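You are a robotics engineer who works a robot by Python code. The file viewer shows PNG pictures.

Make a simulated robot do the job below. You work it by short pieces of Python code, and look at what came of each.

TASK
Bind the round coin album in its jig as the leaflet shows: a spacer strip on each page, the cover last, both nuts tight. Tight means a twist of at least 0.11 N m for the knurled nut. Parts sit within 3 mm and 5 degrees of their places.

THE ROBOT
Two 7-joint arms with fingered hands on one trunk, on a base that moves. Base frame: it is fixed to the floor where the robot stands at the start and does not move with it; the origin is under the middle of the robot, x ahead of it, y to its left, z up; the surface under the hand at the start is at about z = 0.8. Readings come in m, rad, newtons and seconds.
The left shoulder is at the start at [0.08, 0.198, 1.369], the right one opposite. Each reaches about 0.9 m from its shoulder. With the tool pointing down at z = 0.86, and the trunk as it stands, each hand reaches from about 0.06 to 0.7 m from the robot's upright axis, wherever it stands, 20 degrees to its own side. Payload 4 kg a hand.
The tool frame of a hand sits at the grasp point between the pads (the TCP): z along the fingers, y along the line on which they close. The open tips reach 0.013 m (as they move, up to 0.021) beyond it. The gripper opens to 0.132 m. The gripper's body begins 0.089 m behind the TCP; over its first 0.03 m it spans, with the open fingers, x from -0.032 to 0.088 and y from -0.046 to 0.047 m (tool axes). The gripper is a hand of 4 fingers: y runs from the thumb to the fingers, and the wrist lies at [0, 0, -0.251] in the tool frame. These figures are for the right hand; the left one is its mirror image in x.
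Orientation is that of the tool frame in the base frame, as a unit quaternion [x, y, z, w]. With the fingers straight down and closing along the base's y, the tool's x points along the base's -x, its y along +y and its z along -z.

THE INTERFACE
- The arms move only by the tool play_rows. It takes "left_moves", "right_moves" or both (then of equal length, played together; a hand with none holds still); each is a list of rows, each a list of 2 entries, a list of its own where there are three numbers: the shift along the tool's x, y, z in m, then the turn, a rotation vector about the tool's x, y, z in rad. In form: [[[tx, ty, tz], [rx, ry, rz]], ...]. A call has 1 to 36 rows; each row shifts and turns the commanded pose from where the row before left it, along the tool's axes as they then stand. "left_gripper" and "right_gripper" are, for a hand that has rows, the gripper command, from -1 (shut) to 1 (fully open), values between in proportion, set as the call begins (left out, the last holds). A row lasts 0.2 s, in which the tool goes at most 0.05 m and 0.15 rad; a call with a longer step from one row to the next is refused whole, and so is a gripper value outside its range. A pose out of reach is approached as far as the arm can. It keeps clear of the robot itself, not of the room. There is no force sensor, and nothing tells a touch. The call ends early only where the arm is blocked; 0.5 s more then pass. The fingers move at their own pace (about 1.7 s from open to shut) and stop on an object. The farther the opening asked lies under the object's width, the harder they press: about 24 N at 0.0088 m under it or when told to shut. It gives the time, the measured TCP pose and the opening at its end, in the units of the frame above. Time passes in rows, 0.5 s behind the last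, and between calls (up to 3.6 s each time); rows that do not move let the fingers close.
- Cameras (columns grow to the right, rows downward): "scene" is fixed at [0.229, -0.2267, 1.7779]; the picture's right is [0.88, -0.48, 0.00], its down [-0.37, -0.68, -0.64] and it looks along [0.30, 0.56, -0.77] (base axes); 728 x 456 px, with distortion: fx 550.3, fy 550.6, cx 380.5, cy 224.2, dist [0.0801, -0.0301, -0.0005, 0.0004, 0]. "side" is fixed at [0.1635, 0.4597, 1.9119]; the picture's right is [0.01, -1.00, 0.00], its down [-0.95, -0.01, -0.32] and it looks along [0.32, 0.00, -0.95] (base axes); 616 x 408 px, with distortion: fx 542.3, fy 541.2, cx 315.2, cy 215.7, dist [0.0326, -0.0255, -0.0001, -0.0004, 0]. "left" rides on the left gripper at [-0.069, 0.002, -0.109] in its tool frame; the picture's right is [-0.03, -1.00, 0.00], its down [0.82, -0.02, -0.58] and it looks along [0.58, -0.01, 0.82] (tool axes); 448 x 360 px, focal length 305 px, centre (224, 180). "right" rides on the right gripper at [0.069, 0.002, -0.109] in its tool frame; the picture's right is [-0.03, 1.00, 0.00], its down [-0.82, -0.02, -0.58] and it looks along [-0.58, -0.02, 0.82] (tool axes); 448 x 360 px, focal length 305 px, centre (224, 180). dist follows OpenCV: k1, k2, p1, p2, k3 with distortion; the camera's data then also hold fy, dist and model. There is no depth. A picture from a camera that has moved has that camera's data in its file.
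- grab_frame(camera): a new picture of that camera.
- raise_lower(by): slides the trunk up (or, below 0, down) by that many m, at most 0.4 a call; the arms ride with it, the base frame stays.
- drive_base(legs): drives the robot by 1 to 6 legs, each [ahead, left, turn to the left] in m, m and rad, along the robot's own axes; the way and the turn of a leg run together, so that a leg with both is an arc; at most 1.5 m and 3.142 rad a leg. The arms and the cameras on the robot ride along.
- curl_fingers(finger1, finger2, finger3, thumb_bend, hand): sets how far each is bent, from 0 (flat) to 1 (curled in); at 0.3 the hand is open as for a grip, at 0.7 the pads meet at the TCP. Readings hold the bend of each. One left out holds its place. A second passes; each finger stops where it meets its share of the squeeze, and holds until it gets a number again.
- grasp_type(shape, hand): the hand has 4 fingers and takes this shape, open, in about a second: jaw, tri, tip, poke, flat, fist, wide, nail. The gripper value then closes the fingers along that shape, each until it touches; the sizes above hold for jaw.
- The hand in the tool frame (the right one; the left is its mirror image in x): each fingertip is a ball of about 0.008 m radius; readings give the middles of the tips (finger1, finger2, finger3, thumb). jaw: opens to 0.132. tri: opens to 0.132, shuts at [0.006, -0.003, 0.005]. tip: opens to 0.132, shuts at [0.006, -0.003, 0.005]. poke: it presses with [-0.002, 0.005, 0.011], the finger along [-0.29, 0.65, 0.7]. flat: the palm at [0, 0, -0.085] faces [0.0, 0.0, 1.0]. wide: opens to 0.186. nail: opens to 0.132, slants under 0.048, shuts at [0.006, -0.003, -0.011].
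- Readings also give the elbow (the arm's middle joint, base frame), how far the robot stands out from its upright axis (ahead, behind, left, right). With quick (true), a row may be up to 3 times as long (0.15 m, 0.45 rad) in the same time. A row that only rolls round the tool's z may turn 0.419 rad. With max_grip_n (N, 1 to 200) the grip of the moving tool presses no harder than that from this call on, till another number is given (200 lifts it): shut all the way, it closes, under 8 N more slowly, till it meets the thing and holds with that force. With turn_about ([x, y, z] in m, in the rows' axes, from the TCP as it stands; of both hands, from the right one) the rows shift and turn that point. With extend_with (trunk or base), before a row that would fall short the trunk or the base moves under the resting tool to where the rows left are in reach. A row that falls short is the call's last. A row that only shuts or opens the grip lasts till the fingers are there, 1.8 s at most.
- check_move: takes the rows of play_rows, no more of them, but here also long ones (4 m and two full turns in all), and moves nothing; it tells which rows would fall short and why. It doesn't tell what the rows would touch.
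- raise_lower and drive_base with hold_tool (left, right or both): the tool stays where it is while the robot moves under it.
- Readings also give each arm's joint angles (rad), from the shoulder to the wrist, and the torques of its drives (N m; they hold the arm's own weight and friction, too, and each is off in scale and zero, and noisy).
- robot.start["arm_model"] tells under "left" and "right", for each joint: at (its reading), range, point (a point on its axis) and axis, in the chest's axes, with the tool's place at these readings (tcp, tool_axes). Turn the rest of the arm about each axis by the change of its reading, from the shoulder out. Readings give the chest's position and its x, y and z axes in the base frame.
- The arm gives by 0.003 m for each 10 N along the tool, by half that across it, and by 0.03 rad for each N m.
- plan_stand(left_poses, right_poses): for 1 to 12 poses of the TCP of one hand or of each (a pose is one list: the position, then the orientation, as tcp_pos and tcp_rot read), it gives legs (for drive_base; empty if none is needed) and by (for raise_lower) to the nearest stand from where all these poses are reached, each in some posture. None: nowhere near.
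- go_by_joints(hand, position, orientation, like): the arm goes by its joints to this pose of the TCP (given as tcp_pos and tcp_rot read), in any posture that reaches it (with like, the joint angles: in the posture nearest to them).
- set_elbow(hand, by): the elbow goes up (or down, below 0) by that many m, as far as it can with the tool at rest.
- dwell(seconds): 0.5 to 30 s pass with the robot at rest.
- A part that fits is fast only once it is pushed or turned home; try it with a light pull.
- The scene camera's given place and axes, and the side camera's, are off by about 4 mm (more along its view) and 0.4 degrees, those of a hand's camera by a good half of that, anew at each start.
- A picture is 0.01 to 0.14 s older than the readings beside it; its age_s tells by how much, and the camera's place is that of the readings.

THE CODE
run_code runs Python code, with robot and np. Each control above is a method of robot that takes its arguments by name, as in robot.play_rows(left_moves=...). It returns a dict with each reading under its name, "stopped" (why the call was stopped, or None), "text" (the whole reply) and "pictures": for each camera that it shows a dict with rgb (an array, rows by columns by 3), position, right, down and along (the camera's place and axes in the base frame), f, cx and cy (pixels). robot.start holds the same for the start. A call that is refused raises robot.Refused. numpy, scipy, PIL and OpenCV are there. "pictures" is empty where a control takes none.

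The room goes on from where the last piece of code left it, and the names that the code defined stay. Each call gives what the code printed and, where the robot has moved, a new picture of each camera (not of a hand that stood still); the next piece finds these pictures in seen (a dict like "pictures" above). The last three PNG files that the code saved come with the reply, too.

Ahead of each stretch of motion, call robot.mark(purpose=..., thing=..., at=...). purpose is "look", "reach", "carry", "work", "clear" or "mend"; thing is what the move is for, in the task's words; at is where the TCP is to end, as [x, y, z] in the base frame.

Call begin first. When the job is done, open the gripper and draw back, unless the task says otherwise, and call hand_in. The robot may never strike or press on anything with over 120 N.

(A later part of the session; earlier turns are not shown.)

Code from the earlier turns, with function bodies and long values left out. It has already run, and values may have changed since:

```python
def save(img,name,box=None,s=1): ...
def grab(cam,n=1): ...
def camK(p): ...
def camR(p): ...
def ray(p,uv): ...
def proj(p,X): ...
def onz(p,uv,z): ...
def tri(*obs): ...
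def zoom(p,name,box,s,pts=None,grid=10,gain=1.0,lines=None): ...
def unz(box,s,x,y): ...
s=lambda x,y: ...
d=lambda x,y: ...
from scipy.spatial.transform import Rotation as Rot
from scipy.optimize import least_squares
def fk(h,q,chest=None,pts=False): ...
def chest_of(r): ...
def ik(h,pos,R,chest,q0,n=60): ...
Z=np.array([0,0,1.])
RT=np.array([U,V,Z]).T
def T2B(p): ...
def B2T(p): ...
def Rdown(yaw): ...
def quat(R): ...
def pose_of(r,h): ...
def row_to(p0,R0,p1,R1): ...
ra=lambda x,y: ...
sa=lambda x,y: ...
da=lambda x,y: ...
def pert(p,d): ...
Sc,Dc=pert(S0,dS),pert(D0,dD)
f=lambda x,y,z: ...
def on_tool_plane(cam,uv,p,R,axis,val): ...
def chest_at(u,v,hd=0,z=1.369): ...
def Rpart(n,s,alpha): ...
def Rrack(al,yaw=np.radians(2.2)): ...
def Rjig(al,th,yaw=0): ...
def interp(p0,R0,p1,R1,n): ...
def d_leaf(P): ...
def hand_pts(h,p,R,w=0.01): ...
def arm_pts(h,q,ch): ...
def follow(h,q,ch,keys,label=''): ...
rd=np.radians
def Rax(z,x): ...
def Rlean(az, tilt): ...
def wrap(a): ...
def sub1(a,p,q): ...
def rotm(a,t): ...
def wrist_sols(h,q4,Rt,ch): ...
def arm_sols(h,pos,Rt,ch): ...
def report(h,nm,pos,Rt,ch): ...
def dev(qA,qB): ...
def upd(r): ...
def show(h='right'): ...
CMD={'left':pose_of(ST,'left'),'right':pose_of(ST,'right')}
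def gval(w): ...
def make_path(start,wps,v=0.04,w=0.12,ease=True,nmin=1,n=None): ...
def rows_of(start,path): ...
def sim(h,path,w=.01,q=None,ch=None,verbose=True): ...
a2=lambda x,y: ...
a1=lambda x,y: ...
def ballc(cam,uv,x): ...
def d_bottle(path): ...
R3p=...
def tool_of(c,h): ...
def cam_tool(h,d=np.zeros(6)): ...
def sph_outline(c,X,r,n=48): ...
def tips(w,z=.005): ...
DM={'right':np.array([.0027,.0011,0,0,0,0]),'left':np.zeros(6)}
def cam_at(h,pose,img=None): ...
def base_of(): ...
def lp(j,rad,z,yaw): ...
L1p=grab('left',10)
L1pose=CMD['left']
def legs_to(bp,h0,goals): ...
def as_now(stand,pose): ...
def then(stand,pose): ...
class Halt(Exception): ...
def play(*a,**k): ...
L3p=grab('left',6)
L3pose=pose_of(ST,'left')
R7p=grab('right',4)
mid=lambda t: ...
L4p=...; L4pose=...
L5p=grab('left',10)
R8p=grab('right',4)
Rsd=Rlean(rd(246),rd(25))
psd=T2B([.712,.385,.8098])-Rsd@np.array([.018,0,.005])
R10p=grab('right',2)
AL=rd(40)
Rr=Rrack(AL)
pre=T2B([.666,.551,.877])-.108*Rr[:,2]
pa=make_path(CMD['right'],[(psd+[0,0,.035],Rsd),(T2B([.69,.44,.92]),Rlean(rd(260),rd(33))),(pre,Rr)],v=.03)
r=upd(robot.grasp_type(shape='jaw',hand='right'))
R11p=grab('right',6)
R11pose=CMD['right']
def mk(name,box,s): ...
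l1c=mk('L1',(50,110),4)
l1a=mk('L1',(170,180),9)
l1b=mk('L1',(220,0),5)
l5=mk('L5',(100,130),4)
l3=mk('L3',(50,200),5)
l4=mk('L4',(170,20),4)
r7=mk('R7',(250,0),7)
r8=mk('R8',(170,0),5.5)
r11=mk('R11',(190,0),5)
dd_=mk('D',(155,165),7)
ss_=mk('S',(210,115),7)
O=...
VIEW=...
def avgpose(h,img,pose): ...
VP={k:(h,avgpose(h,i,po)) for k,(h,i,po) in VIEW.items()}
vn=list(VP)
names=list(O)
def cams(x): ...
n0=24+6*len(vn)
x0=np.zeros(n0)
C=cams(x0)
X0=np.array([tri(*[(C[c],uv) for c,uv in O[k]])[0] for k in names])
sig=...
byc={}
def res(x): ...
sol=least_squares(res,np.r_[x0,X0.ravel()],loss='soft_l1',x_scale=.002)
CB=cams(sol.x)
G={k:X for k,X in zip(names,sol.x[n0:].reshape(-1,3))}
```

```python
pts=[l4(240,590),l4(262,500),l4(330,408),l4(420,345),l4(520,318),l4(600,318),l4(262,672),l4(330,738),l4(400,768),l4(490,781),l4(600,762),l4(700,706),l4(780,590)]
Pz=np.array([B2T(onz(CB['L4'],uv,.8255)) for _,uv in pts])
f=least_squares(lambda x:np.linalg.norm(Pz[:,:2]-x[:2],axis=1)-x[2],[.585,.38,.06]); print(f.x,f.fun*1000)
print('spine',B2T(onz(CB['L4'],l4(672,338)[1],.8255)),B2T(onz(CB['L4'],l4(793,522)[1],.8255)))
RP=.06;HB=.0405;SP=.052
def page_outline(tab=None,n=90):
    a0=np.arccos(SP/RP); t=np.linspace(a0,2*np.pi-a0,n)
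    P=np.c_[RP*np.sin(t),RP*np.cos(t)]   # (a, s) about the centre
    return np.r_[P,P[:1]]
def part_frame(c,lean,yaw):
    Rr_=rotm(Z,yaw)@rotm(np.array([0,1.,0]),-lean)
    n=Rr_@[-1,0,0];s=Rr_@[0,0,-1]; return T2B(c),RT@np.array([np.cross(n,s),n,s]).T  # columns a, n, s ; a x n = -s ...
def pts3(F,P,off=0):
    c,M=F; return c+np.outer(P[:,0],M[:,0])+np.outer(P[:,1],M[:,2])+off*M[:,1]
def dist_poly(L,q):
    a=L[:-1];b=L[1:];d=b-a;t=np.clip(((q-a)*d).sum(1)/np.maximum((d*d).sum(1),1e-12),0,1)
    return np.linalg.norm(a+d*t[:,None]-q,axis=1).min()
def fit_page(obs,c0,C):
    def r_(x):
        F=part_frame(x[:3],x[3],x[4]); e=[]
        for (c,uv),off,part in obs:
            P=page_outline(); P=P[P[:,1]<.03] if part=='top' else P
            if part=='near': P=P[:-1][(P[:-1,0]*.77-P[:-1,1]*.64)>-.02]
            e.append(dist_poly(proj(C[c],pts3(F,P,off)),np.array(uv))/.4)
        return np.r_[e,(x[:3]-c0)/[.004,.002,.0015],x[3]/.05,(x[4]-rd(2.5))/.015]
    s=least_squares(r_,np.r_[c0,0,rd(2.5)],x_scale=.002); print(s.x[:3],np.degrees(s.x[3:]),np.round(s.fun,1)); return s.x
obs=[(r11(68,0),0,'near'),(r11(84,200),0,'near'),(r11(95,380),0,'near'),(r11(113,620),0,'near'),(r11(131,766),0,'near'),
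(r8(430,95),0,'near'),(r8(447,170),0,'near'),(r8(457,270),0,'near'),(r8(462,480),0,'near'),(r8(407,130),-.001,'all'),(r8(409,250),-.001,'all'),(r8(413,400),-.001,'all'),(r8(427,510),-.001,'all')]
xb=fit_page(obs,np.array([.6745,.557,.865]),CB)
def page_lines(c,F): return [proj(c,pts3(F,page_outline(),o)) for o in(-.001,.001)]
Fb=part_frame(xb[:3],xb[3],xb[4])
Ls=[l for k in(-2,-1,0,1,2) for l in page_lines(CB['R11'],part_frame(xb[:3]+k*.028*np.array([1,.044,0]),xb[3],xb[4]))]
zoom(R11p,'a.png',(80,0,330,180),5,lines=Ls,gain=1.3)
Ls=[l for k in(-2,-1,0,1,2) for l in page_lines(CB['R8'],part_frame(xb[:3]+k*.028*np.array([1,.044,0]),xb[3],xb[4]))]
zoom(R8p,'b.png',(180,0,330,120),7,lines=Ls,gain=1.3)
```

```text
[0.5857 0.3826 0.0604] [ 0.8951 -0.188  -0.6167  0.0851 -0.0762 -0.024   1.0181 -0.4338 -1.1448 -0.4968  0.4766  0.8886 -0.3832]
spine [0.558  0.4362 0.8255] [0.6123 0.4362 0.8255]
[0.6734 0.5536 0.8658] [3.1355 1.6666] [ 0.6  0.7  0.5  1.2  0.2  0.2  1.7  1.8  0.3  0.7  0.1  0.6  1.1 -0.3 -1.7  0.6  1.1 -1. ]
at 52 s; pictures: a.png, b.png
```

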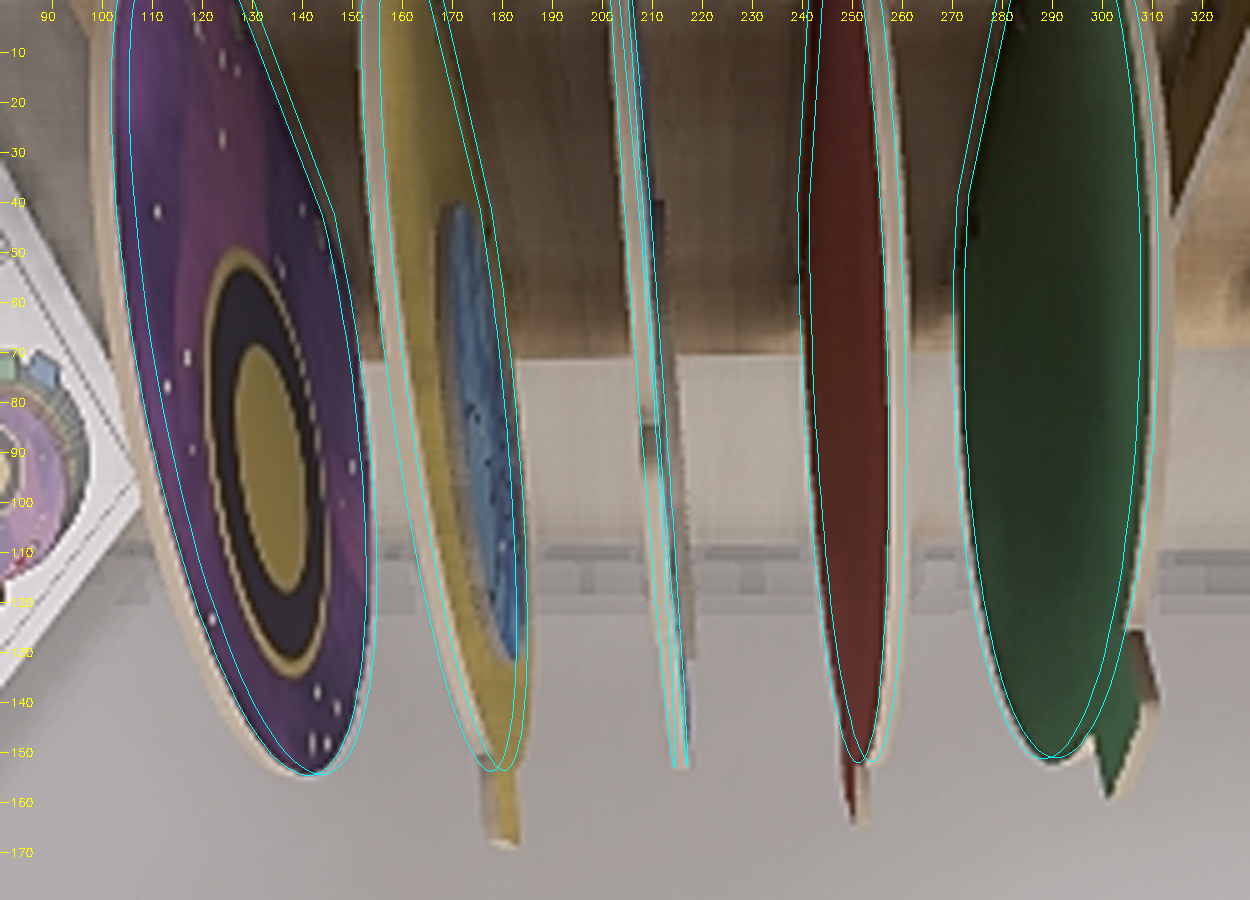

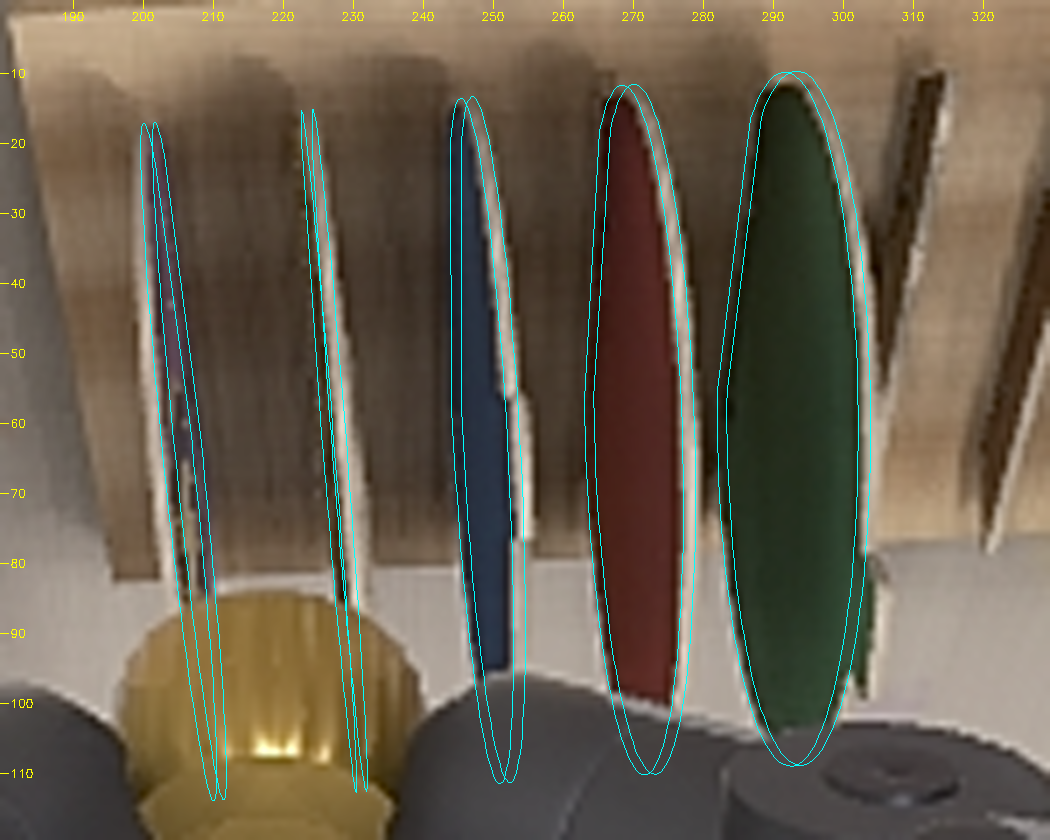

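```python
def ball_edges(img,c,T,sides):
    """sub-pixel outline points of the fingertip balls on their inner side"""
    from scipy.ndimage import map_coordinates
    g=img['avg'].mean(2); out=[]
    for k,(t,sd) in enumerate(zip(T,sides)):
        o=sph_outline(c,t,.008,73)[:-1]; cen=o.mean(0)
        for pnt in o:
            d=pnt-cen;L=np.linalg.norm(d);d/=L
            if d[0]*sd<.45 or d[1]>.3: continue
            ss=np.arange(-7,7,.1); val=map_coordinates(g,(pnt[1]+d[1]*ss,pnt[0]+d[0]*ss),order=1)
            gr=np.convolve(np.gradient(val),np.ones(9)/9,'same'); i=np.argmax(gr[5:-5])+5
            if gr[i]>.5: out.append((k,pnt+d*ss[i]))
    return out
def cal_mount(h,imgs,d0):
    d=d0.copy()
    for it in range(2):
        E=[]
        for img,w in imgs:
            c=cam_tool(h,d);T=tips(w); sides=[-np.sign(proj(c,t)[0][0]-224) for t in T]
            E+=[(T[k],uv) for k,uv in ball_edges(img,c,T,sides)]
        def r_(x):
            c=cam_tool(h,x); e=[]
            for t,uv in E:
                o,v=ray(c,uv); e.append((np.linalg.norm(np.cross(t-o,v))-.008)/.0004)
            return np.r_[e,x[:3]/.0025,x[3:]/.004]
        s=least_squares(r_,d,loss='soft_l1',x_scale=.002); d=s.x
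    print(h,d,len(E),np.sqrt(np.mean(s.fun**2))); return d
dr=cal_mount('right',[(R11p,.132),(R3p,.04)],DM['right']); dl=cal_mount('left',[(L1p,.132),(L4p,.132)],np.array([.003,-.001,0,0,0,0]))
zoom(L1p,'a.png',(0,70,448,240),3,lines=[sph_outline(cam_tool('left',dl),t,.008) for t in tips(.132)],gain=1.5)
zoom(R11p,'b.png',(0,70,448,240),3,lines=[sph_outline(cam_tool('right',dr),t,.008) for t in tips(.132)],gain=1.5)
x0[:6]=dl;x0[6:12]=dr; sig[:12]=[.0007,.0007,.001,.003,.003,.003]*2
sol=least_squares(res,np.r_[x0,sol.x[n0:]],loss='soft_l1',x_scale=.002)
print(sol.x[:n0].reshape(-1,6),np.sqrt(np.mean(sol.fun**2)),np.abs(sol.fun).max())
CB=cams(sol.x); G={k:X for k,X in zip(names,sol.x[n0:].reshape(-1,3))}
for k in names: print(k,B2T(G[k]))
xb=fit_page(obs,np.array([.6745,.555,.865]),CB)
```

```text
right [ 0.0023  0.0032 -0.0009  0.0001  0.0177 -0.0058] 131 1.1062935417722684
left [ 0.0045  0.0005  0.0044  0.0066 -0.003   0.0058] 134 1.086752364990367
[[ 0.0044  0.0002  0.0045  0.0059 -0.0028  0.0003]
 [ 0.0022  0.0033 -0.0018  0.      0.0046 -0.0032]
 [-0.0001 -0.0007  0.0002 -0.0018  0.0003 -0.0004]
 [-0.0014 -0.0002 -0.0008  0.0019  0.0003  0.0015]
 [-0.     -0.0007 -0.0013  0.0009 -0.0004 -0.0003]
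 [ 0.0002 -0.0007  0.0001 -0.0032 -0.0008  0.0018]
 [-0.0005  0.0018 -0.0003  0.0007  0.0012  0.0005]
 [-0.      0.0004  0.0005  0.0003 -0.001   0.0002]
 [-0.0007 -0.      0.      0.0011  0.0007  0.0019]
 [ 0.0003  0.0002  0.0007  0.0018  0.0007 -0.0028]
 [ 0.0006 -0.0006 -0.0002 -0.0007 -0.0002 -0.0008]] 0.8376301399673989 4.522663353461035
j_nl [0.5179 0.4517 0.8247]
j_nl_b [0.5175 0.4515 0.8012]
j_fl [0.6573 0.4496 0.8238]
j_fr [0.6566 0.312  0.8225]
j_nr [0.5172 0.3127 0.822 ]
nut1 [0.7157 0.4485 0.8074]
pn_b [0.5647 0.4233 0.8264]
pf_b [0.6088 0.4227 0.8261]
pn_t [0.565  0.4227 0.8532]
pf_t [0.6086 0.4225 0.8529]
r_nr [0.4891 0.4861 0.8211]
r_nr_b [0.4894 0.4862 0.8001]
r_nl [0.4841 0.614  0.8206]
screw [0.5872 0.4647 0.8037]
s1r [0.5106 0.4971 0.8379]
s1l [0.5061 0.6038 0.8379]
s2r [0.5384 0.4984 0.8379]
s2l [0.5343 0.605  0.8375]
s3r [0.5666 0.4995 0.8373]
s3l [0.5621 0.6071 0.8374]
s4r [0.595  0.5007 0.8367]
h1r [0.5084 0.5286 0.8245]
h1l [0.5066 0.5723 0.8244]
h2r [0.5355 0.5294 0.8257]
h2l [0.535  0.5734 0.8241]
h3r [0.5639 0.5306 0.8246]
h3l [0.5635 0.5751 0.8233]
h4r [0.5926 0.5317 0.8244]
h4l [0.5886 0.5759 0.8256]
[0.6748 0.5543 0.8663] [3.3604 1.6703] [ 0.3  0.9  0.3  1.   0.5  0.5  1.3  1.3  0.9  0.7  0.1  0.7  1.   0.1 -0.4  0.8  1.2 -1. ]
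at 52 s; pictures: a.png, b.png
```

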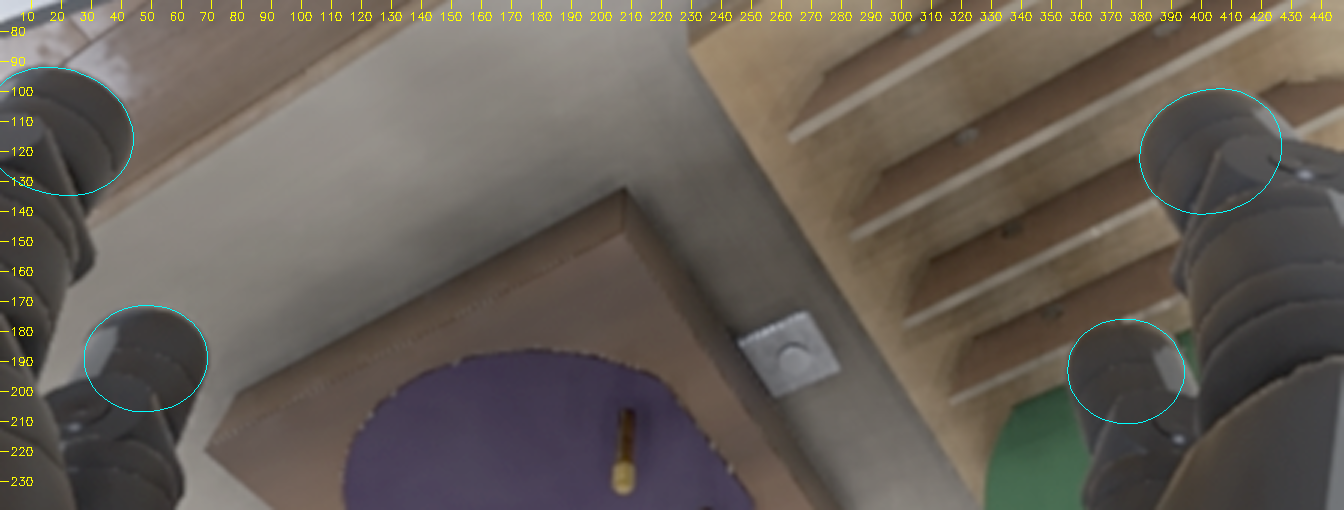

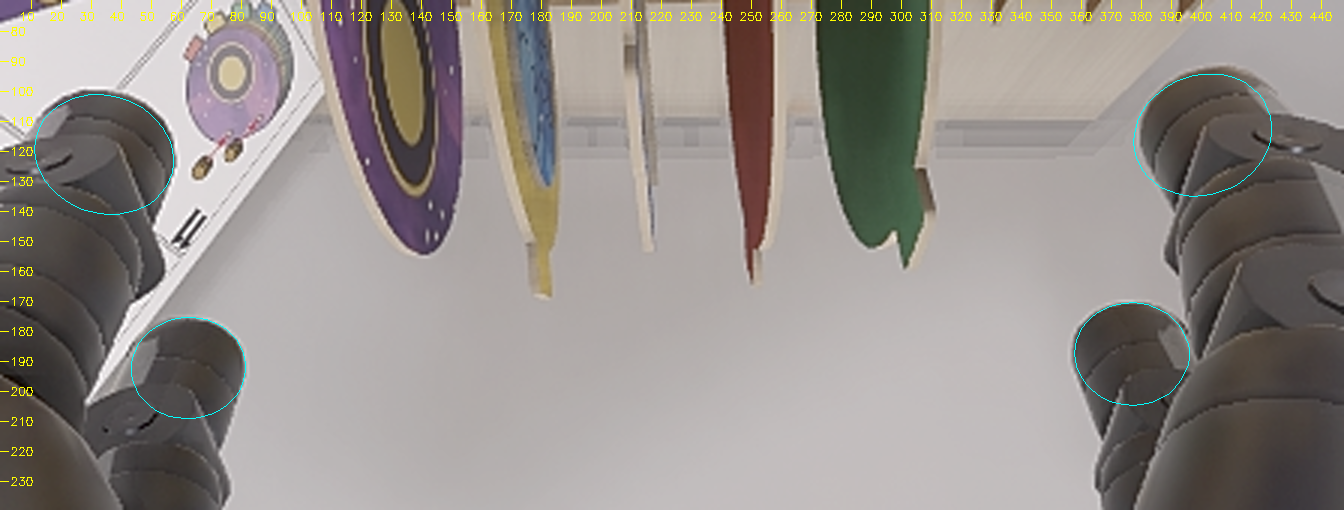

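```python
BE={}
for h,imgs,d in(('right',[(R11p,.132),(R3p,.04)],dr),('left',[(L1p,.132),(L4p,.132)],dl)):
    E=[]
    for img,w in imgs:
        c=cam_tool(h,d);T=tips(w); sides=[-np.sign(proj(c,t)[0][0]-224) for t in T]
        E+=[(T[k],uv) for k,uv in ball_edges(img,c,T,sides)]
    BE[h]=(np.array([e[0] for e in E]),np.array([e[1] for e in E]))
def rays(c,uv):
    v=np.c_[(uv[:,0]-c['cx'])/c['f'],(uv[:,1]-c['cy'])/c['f'],np.ones(len(uv))]@camR(c); return v/np.linalg.norm(v,axis=1)[:,None]
x0[:12]=0; sig[:12]=[.0025,.0025,.004,.004,.004,.004]*2
def res2(x):
    e=[res(x[:-1])]
    for h,d in(('left',x[:6]),('right',x[6:12])):
        c=cam_tool(h,d);T,uv=BE[h]; e.append((np.linalg.norm(np.cross(T-c['position'],rays(c,uv)),axis=1)-x[-1])/.0012)
    return np.concatenate(e)
sol=least_squares(res2,np.r_[sol.x,.008],loss='soft_l1',x_scale=.002)
print(sol.x[:n0].reshape(-1,6),sol.x[-1],np.sqrt(np.mean(sol.fun**2)))
CB=cams(sol.x); G={k:X for k,X in zip(names,sol.x[n0:-1].reshape(-1,3))}
for k in names: print(k,B2T(G[k]))
DM={'left':sol.x[:6].copy(),'right':sol.x[6:12].copy()}
xb=fit_page(obs,np.array([.6745,.555,.865]),CB)
```

```text
[[ 0.0042  0.0003  0.0042  0.0067 -0.0006  0.0015]
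 [ 0.0024  0.0008 -0.0013 -0.0002 -0.0015 -0.0026]
 [ 0.     -0.0007  0.0002 -0.0016  0.0001 -0.0004]
 [-0.0014 -0.0004 -0.0011  0.0019  0.0001  0.0011]
 [ 0.0001 -0.0005 -0.0014  0.0009 -0.0002 -0.0003]
 [ 0.0004 -0.0006 -0.0001 -0.0028 -0.0006  0.0022]
 [-0.0005  0.0019 -0.0003  0.0008  0.0013  0.0005]
 [ 0.      0.0007  0.0003  0.0003 -0.0009  0.0003]
 [-0.0007 -0.0002 -0.      0.0004  0.0003  0.003 ]
 [ 0.0003 -0.0001  0.0006  0.0011  0.0007 -0.0024]
 [ 0.0003 -0.0005  0.0003 -0.0003  0.0003 -0.0007]] 0.007912808853420028 0.6442623744231606
j_nl [0.5182 0.4515 0.8252]
j_nl_b [0.5178 0.4512 0.8015]
j_fl [0.6574 0.4493 0.8247]
j_fr [0.6566 0.3117 0.8234]
j_nr [0.5173 0.3125 0.8226]
nut1 [0.7156 0.4482 0.8086]
pn_b [0.565  0.423  0.8269]
pf_b [0.6091 0.4224 0.8268]
pn_t [0.5653 0.4224 0.8536]
pf_t [0.6088 0.4221 0.8535]
r_nr [0.4894 0.4859 0.8216]
r_nr_b [0.4897 0.4861 0.8006]
r_nl [0.4843 0.6138 0.8212]
screw [0.5876 0.4644 0.8041]
s1r [0.5109 0.4969 0.8383]
s1l [0.5063 0.6036 0.8385]
s2r [0.5387 0.4982 0.8385]
s2l [0.5345 0.6047 0.8381]
s3r [0.5668 0.4993 0.838 ]
s3l [0.5622 0.6068 0.8381]
s4r [0.5952 0.5004 0.8374]
h1r [0.5087 0.5284 0.825 ]
h1l [0.507  0.5721 0.8249]
h2r [0.5357 0.5292 0.8262]
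h2l [0.5353 0.5732 0.8247]
h3r [0.5641 0.5304 0.8252]
h3l [0.5637 0.5748 0.824 ]
h4r [0.5929 0.5315 0.8251]
h4l [0.5889 0.5757 0.8263]
[0.6744 0.5547 0.8657] [3.3462 1.6175] [ 0.1  0.9  0.3  1.   0.5  0.7  1.2  1.1  1.   0.8  0.1  0.7  1.  -0.  -0.1  0.4  1.2 -1. ]
at 52 s; pictures: none, as the robot has not moved
```

```python
def pose_from_cam(h,c):
    ct=cam_tool(h,DM[h]); R=camR(c).T@camR(ct); return np.array(c['position'])-R@ct['position'],R
def to_cmd(F,est,cmd):
    Rr_=cmd[1]@est[1].T; return cmd[0]+Rr_@(F[0]-est[0]),Rr_@F[1]
def grasp_pose(F,al,rad,off=0.):
    c,M=F; a,n,s=M.T; z=s*np.cos(al)-a*np.sin(al); R=np.array([np.cross(n,z),n,z]).T
    return c-z*(np.sqrt(rad**2-.018**2)+.005)+off*n,R
est=pose_from_cam('right',CB['R11']); print(B2T(est[0]-CMD['right'][0]))
Fb=to_cmd(part_frame(xb[:3],xb[3],xb[4]),est,CMD['right'])
gp=grasp_pose(Fb,AL,.0553,-.0008); print(B2T(gp[0]),B2T(gp[1].T))
pa=make_path(CMD['right'],[(gp[0]-.024*gp[1][:,2],gp[1])],n=11)
r=play(right=pa,rg=gval(.008)); print(r['right_fingertips'])
R12p=grab('right',4); c=cam_at('right',CMD['right'],R12p)
zoom(R12p,'a.png',(100,0,340,230),5,gain=1.3,lines=page_lines(c,Fb))
```

```text
[ 0.0006 -0.0013  0.0005]
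[0.6729 0.5191 0.9089] [[ 0.0601 -0.7661 -0.6398]
 [-0.9979 -0.0306 -0.057 ]
 [ 0.0241  0.6419 -0.7664]]
right n 11 err mm [-0.6  0.6 -0.4] mrad [4. 0. 1.] w 0.0111 q [-0.134, 0.361, 0.318, 1.073, 1.112, -1.669, -2.213] t 54.7
[[0.0178, 0.0092, 0.0043], [-0.018, 0.0097, 0.0044], [-0.0179, -0.009, 0.0048], [0.0183, -0.0116, 0.0038]]
at 55 s; pictures: scene, right, side, a.png
```

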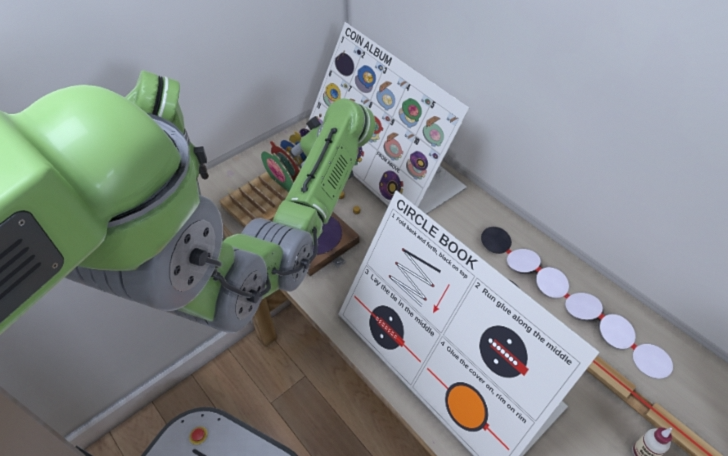

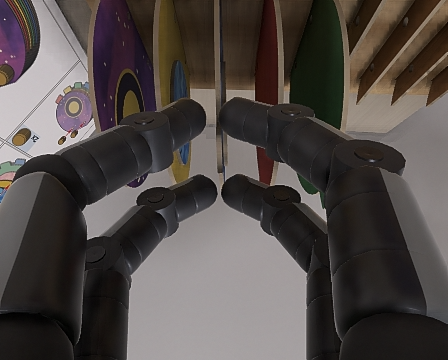

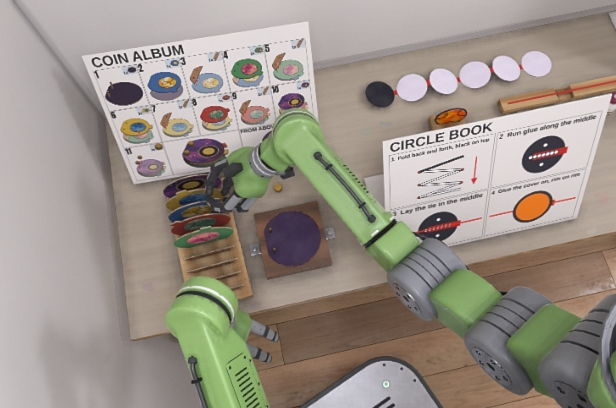

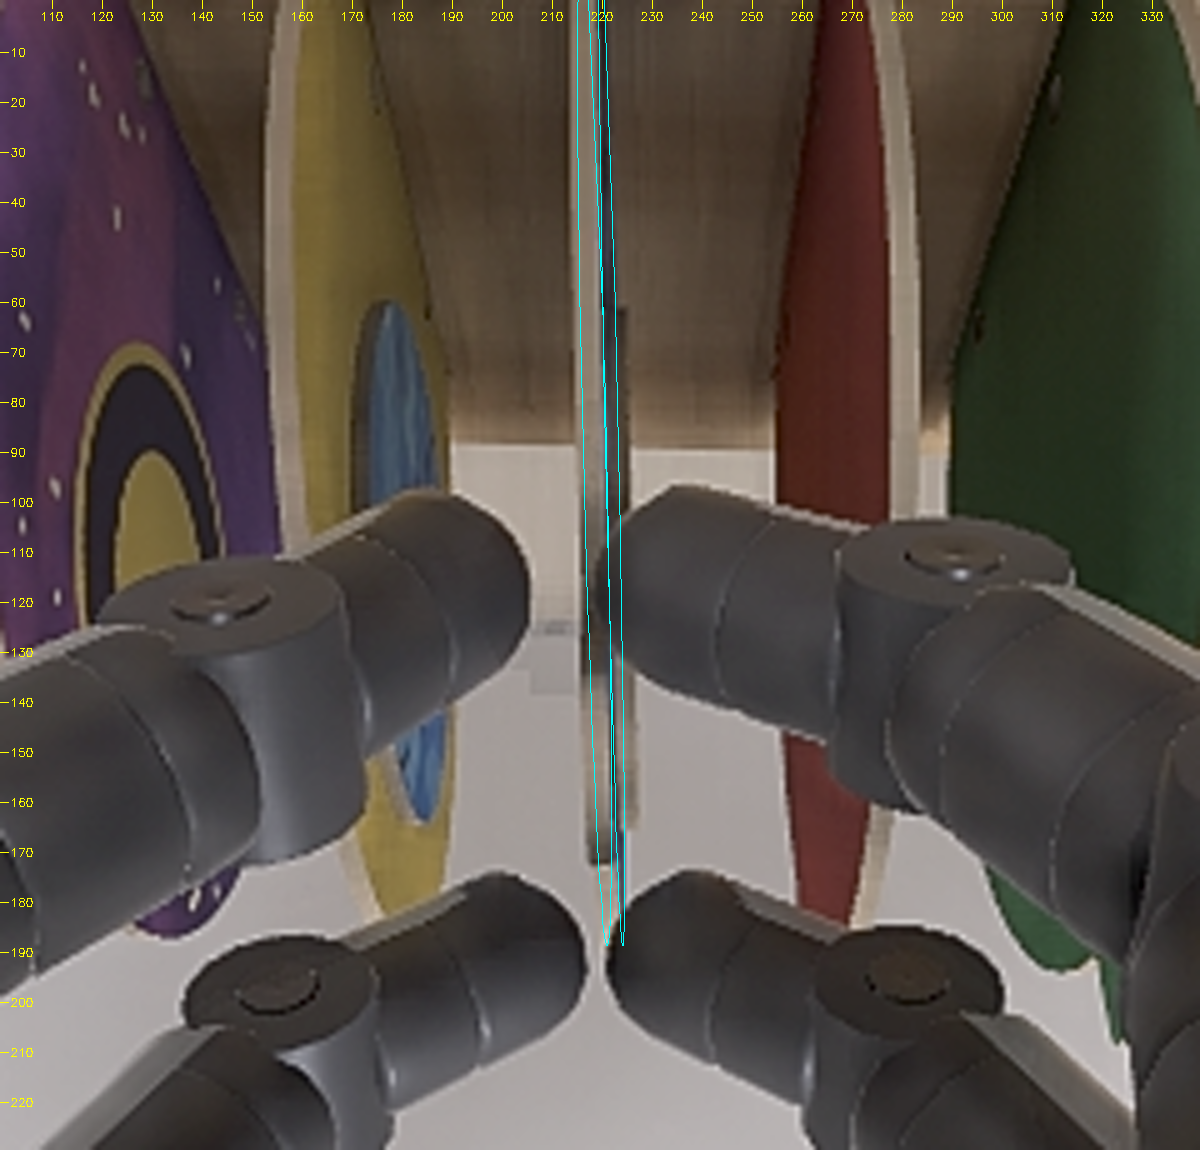

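```python
R12p=grab('right',4); c=cam_at('right',CMD['right'],R12p)
zoom(R12p,'a.png',(140,60,300,230),6,gain=1.3)
print(robot.check_move(right_moves=[[[0,0,0],[0,0,0]]])['text'])
```

```text
every row is in reach
right fingertips at the last pose, as now bent (base frame): [[0.526, 0.638, 0.912], [0.518, 0.664, 0.935], [0.535, 0.669, 0.936], [0.548, 0.644, 0.914]]
at 55 s; pictures: scene, side, a.png
```

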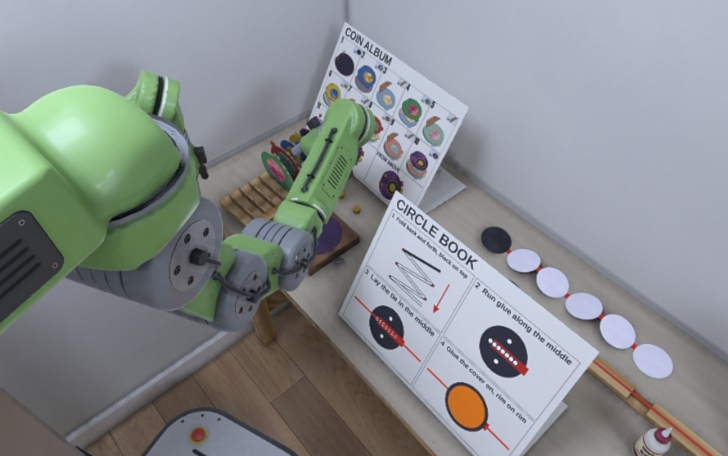

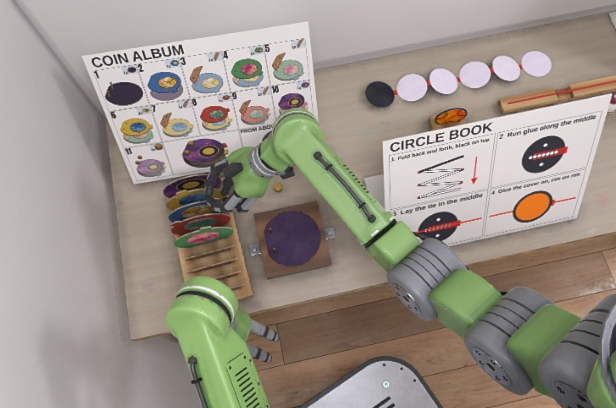

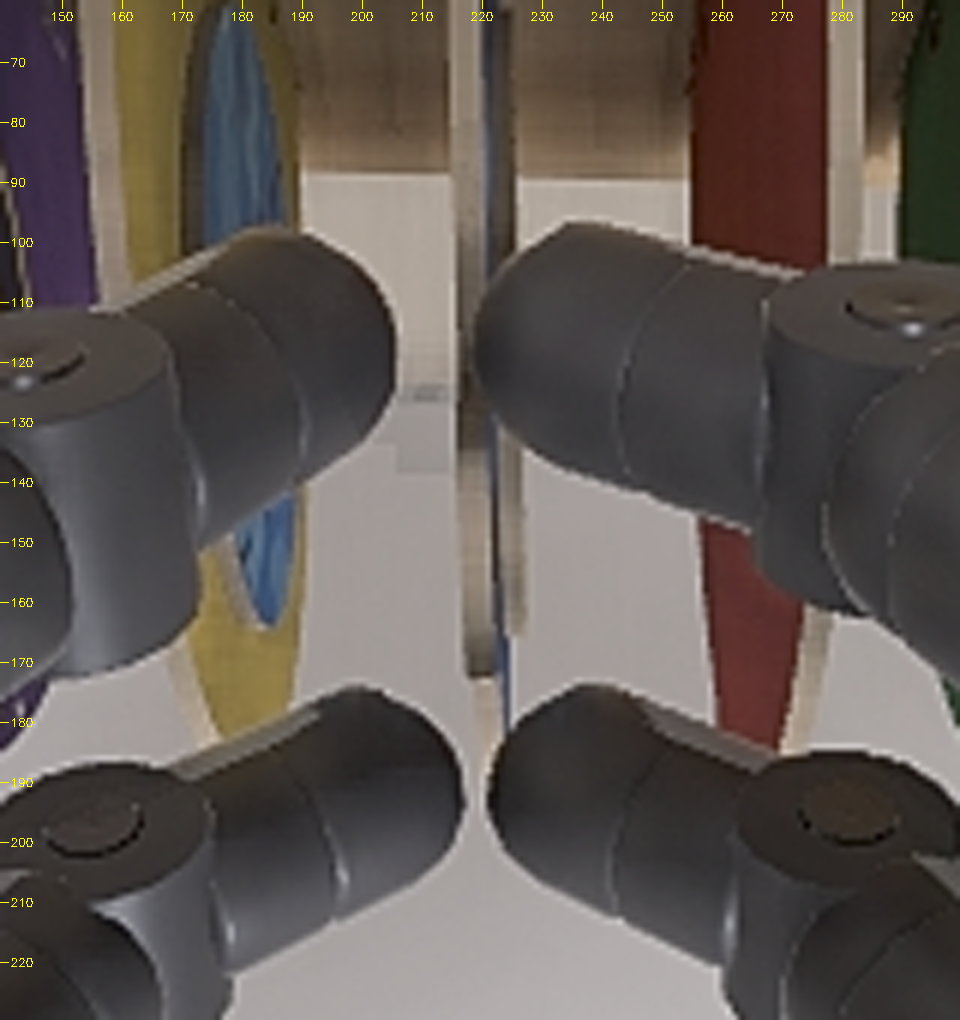

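```python
r=upd(robot.dwell(seconds=.6)); print(r['right_fingertips'],r['right_grip_width'],r['time'])
R12p=grab('right',4)
zoom(R12p,'a.png',(140,60,300,230),6,gain=1.3)
```

```text
[[0.0175, 0.0083, 0.0051], [-0.0174, 0.0088, 0.0046], [-0.0181, -0.0089, 0.0051], [0.0178, -0.0115, 0.0043]] 0.0064 55.3
at 55 s; pictures: scene, right, side, a.png
```

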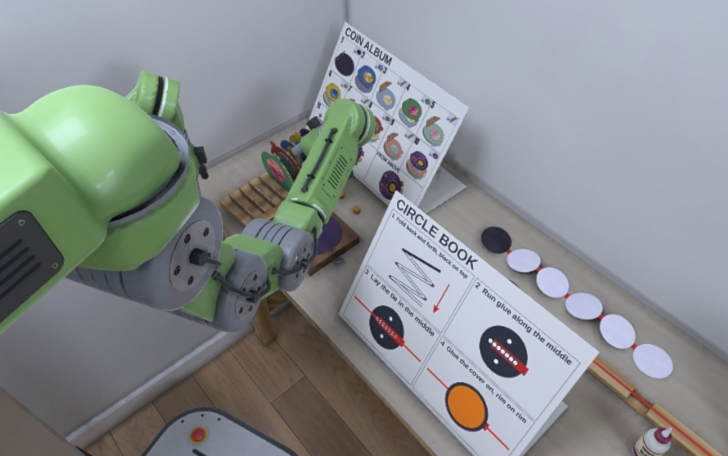

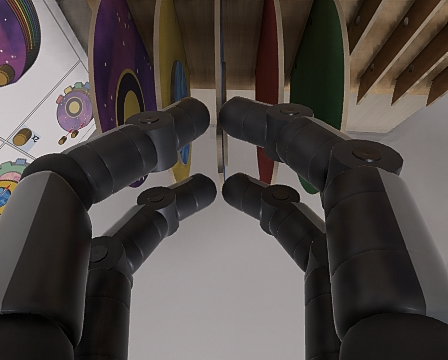

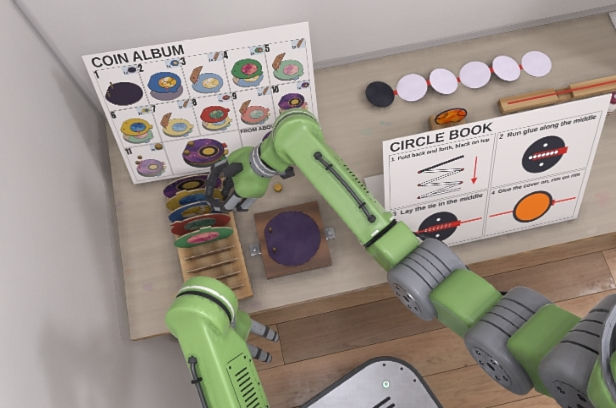

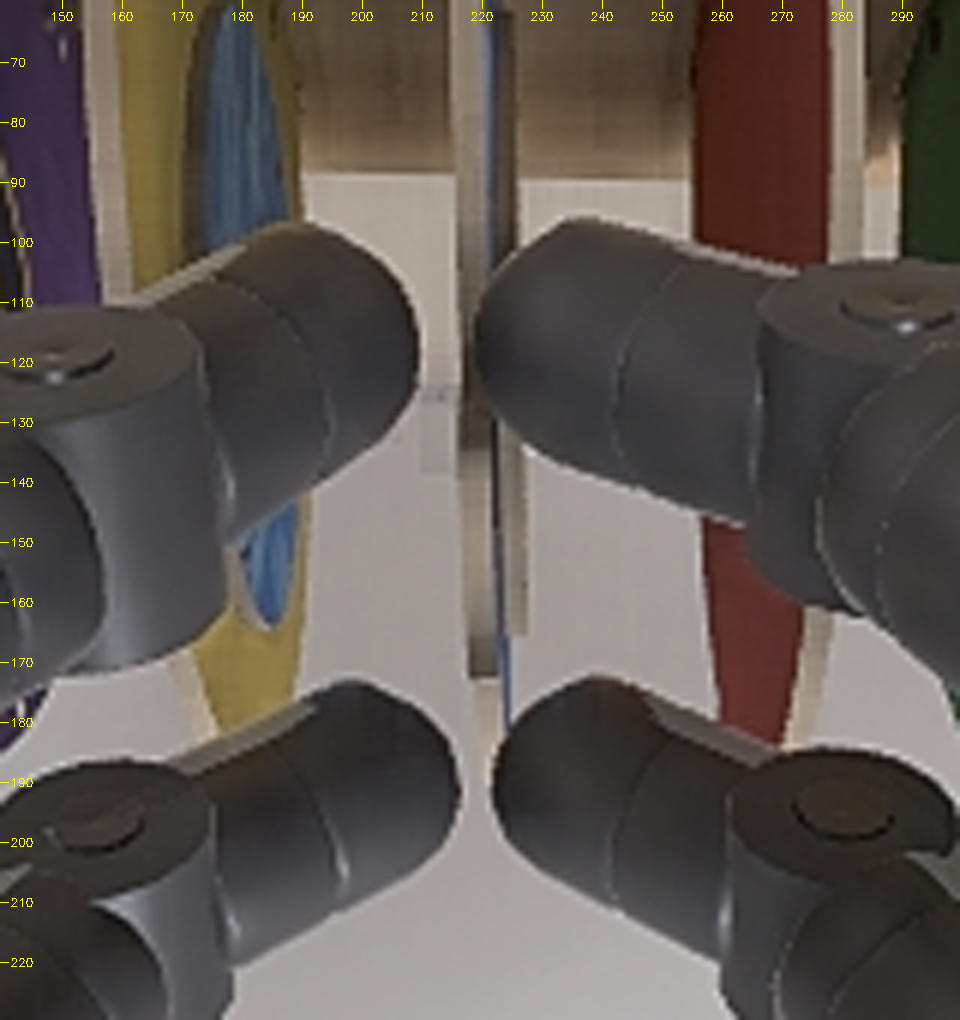

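```python
for i in range(2):
    r=upd(robot.dwell(seconds=.6)); print(r['right_fingertips'],r['right_grip_width'],r['time'],r['right_bend'])
R12p=grab('right',4)
zoom(R12p,'a.png',(140,60,300,230),6,gain=1.3)
```

```text
[[0.0179, 0.012, 0.0048], [-0.0181, 0.0121, 0.0059], [-0.0185, -0.0118, 0.0045], [0.0184, -0.0126, 0.0046]] 0.0068 55.9 [0.68, 0.68, 0.68, 0.68]
[[0.0179, 0.012, 0.0048], [-0.0181, 0.0121, 0.0059], [-0.0185, -0.0118, 0.0045], [0.0184, -0.0126, 0.0046]] 0.0068 56.5 [0.68, 0.68, 0.68, 0.68]
at 56 s; pictures: scene, side, a.png
```

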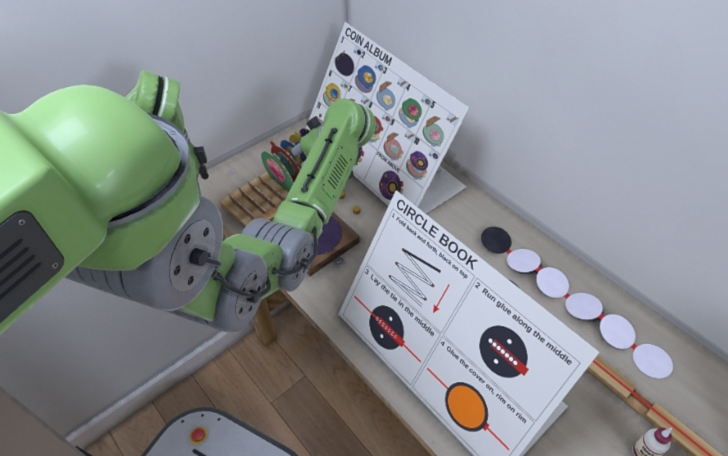

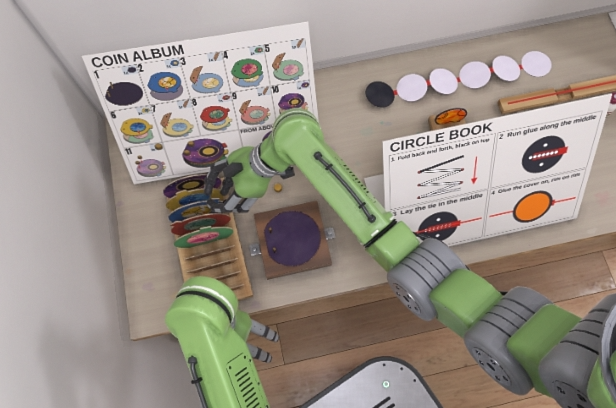

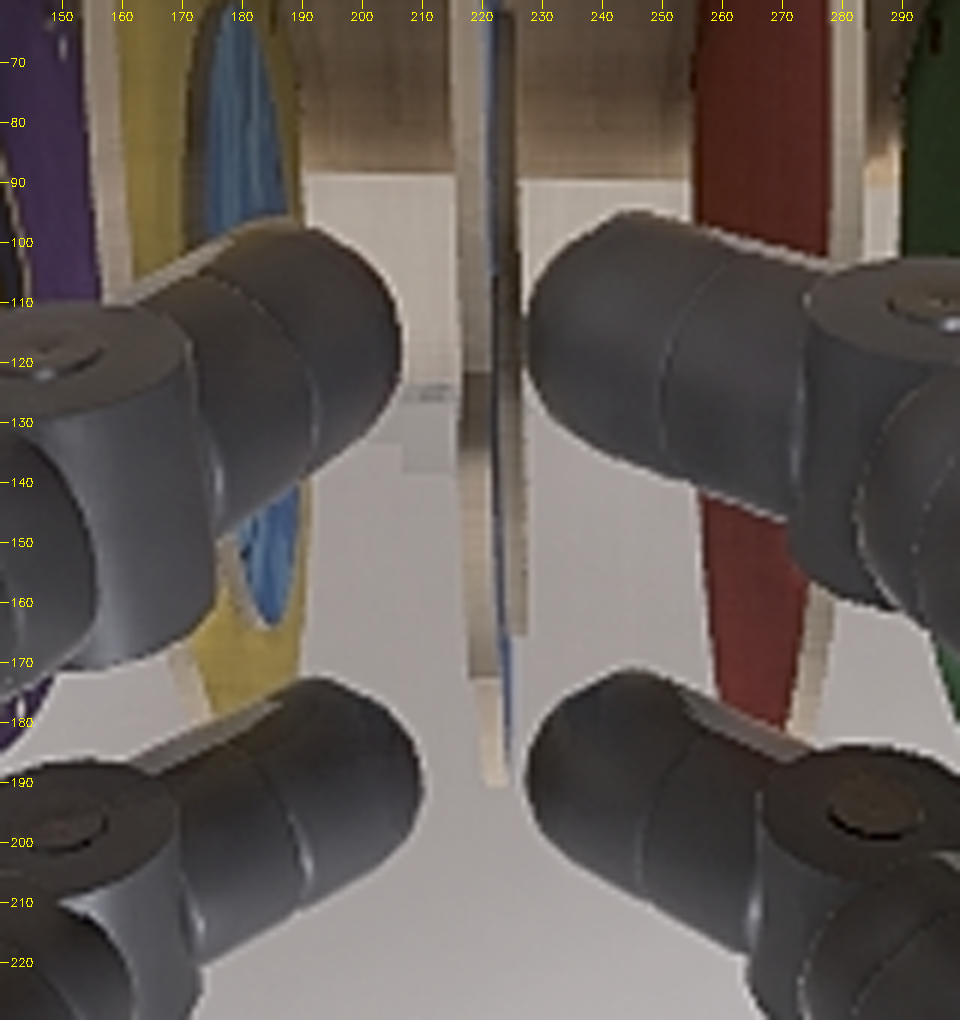

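```python
r=play(right=make_path(CMD['right'],[gp],v=.006))
R13p=grab('right',2); zoom(R13p,'a.png',(100,0,340,260),4,gain=1.3,lines=page_lines(cam_at('right',CMD['right']),Fb))
r=play(right=[CMD['right']]*4,rg=-1,max_grip_n=16); print(r['right_fingertips'])
R14p=grab('right',2); zoom(R14p,'b.png',(100,0,340,260),4,gain=1.3)
```

```text
right n 6 err mm [ 0.6 -1.  -0.1] mrad [ 5. -1. -1.] w 0.0069 q [-0.159, 0.408, 0.267, 1.012, 1.077, -1.581, -2.265] t 58.2
right n 4 err mm [ 0.2 -0.6 -0.3] mrad [ 7.  0. -1.] w 0.0001 q [-0.159, 0.408, 0.265, 1.012, 1.077, -1.58, -2.267] t 59.6
[[0.0178, 0.0069, 0.0038], [-0.0179, 0.0067, 0.0049], [-0.0179, -0.0061, 0.0039], [0.0182, -0.0056, 0.0048]]
at 60 s; pictures: scene, right, side, a.png, b.png
```

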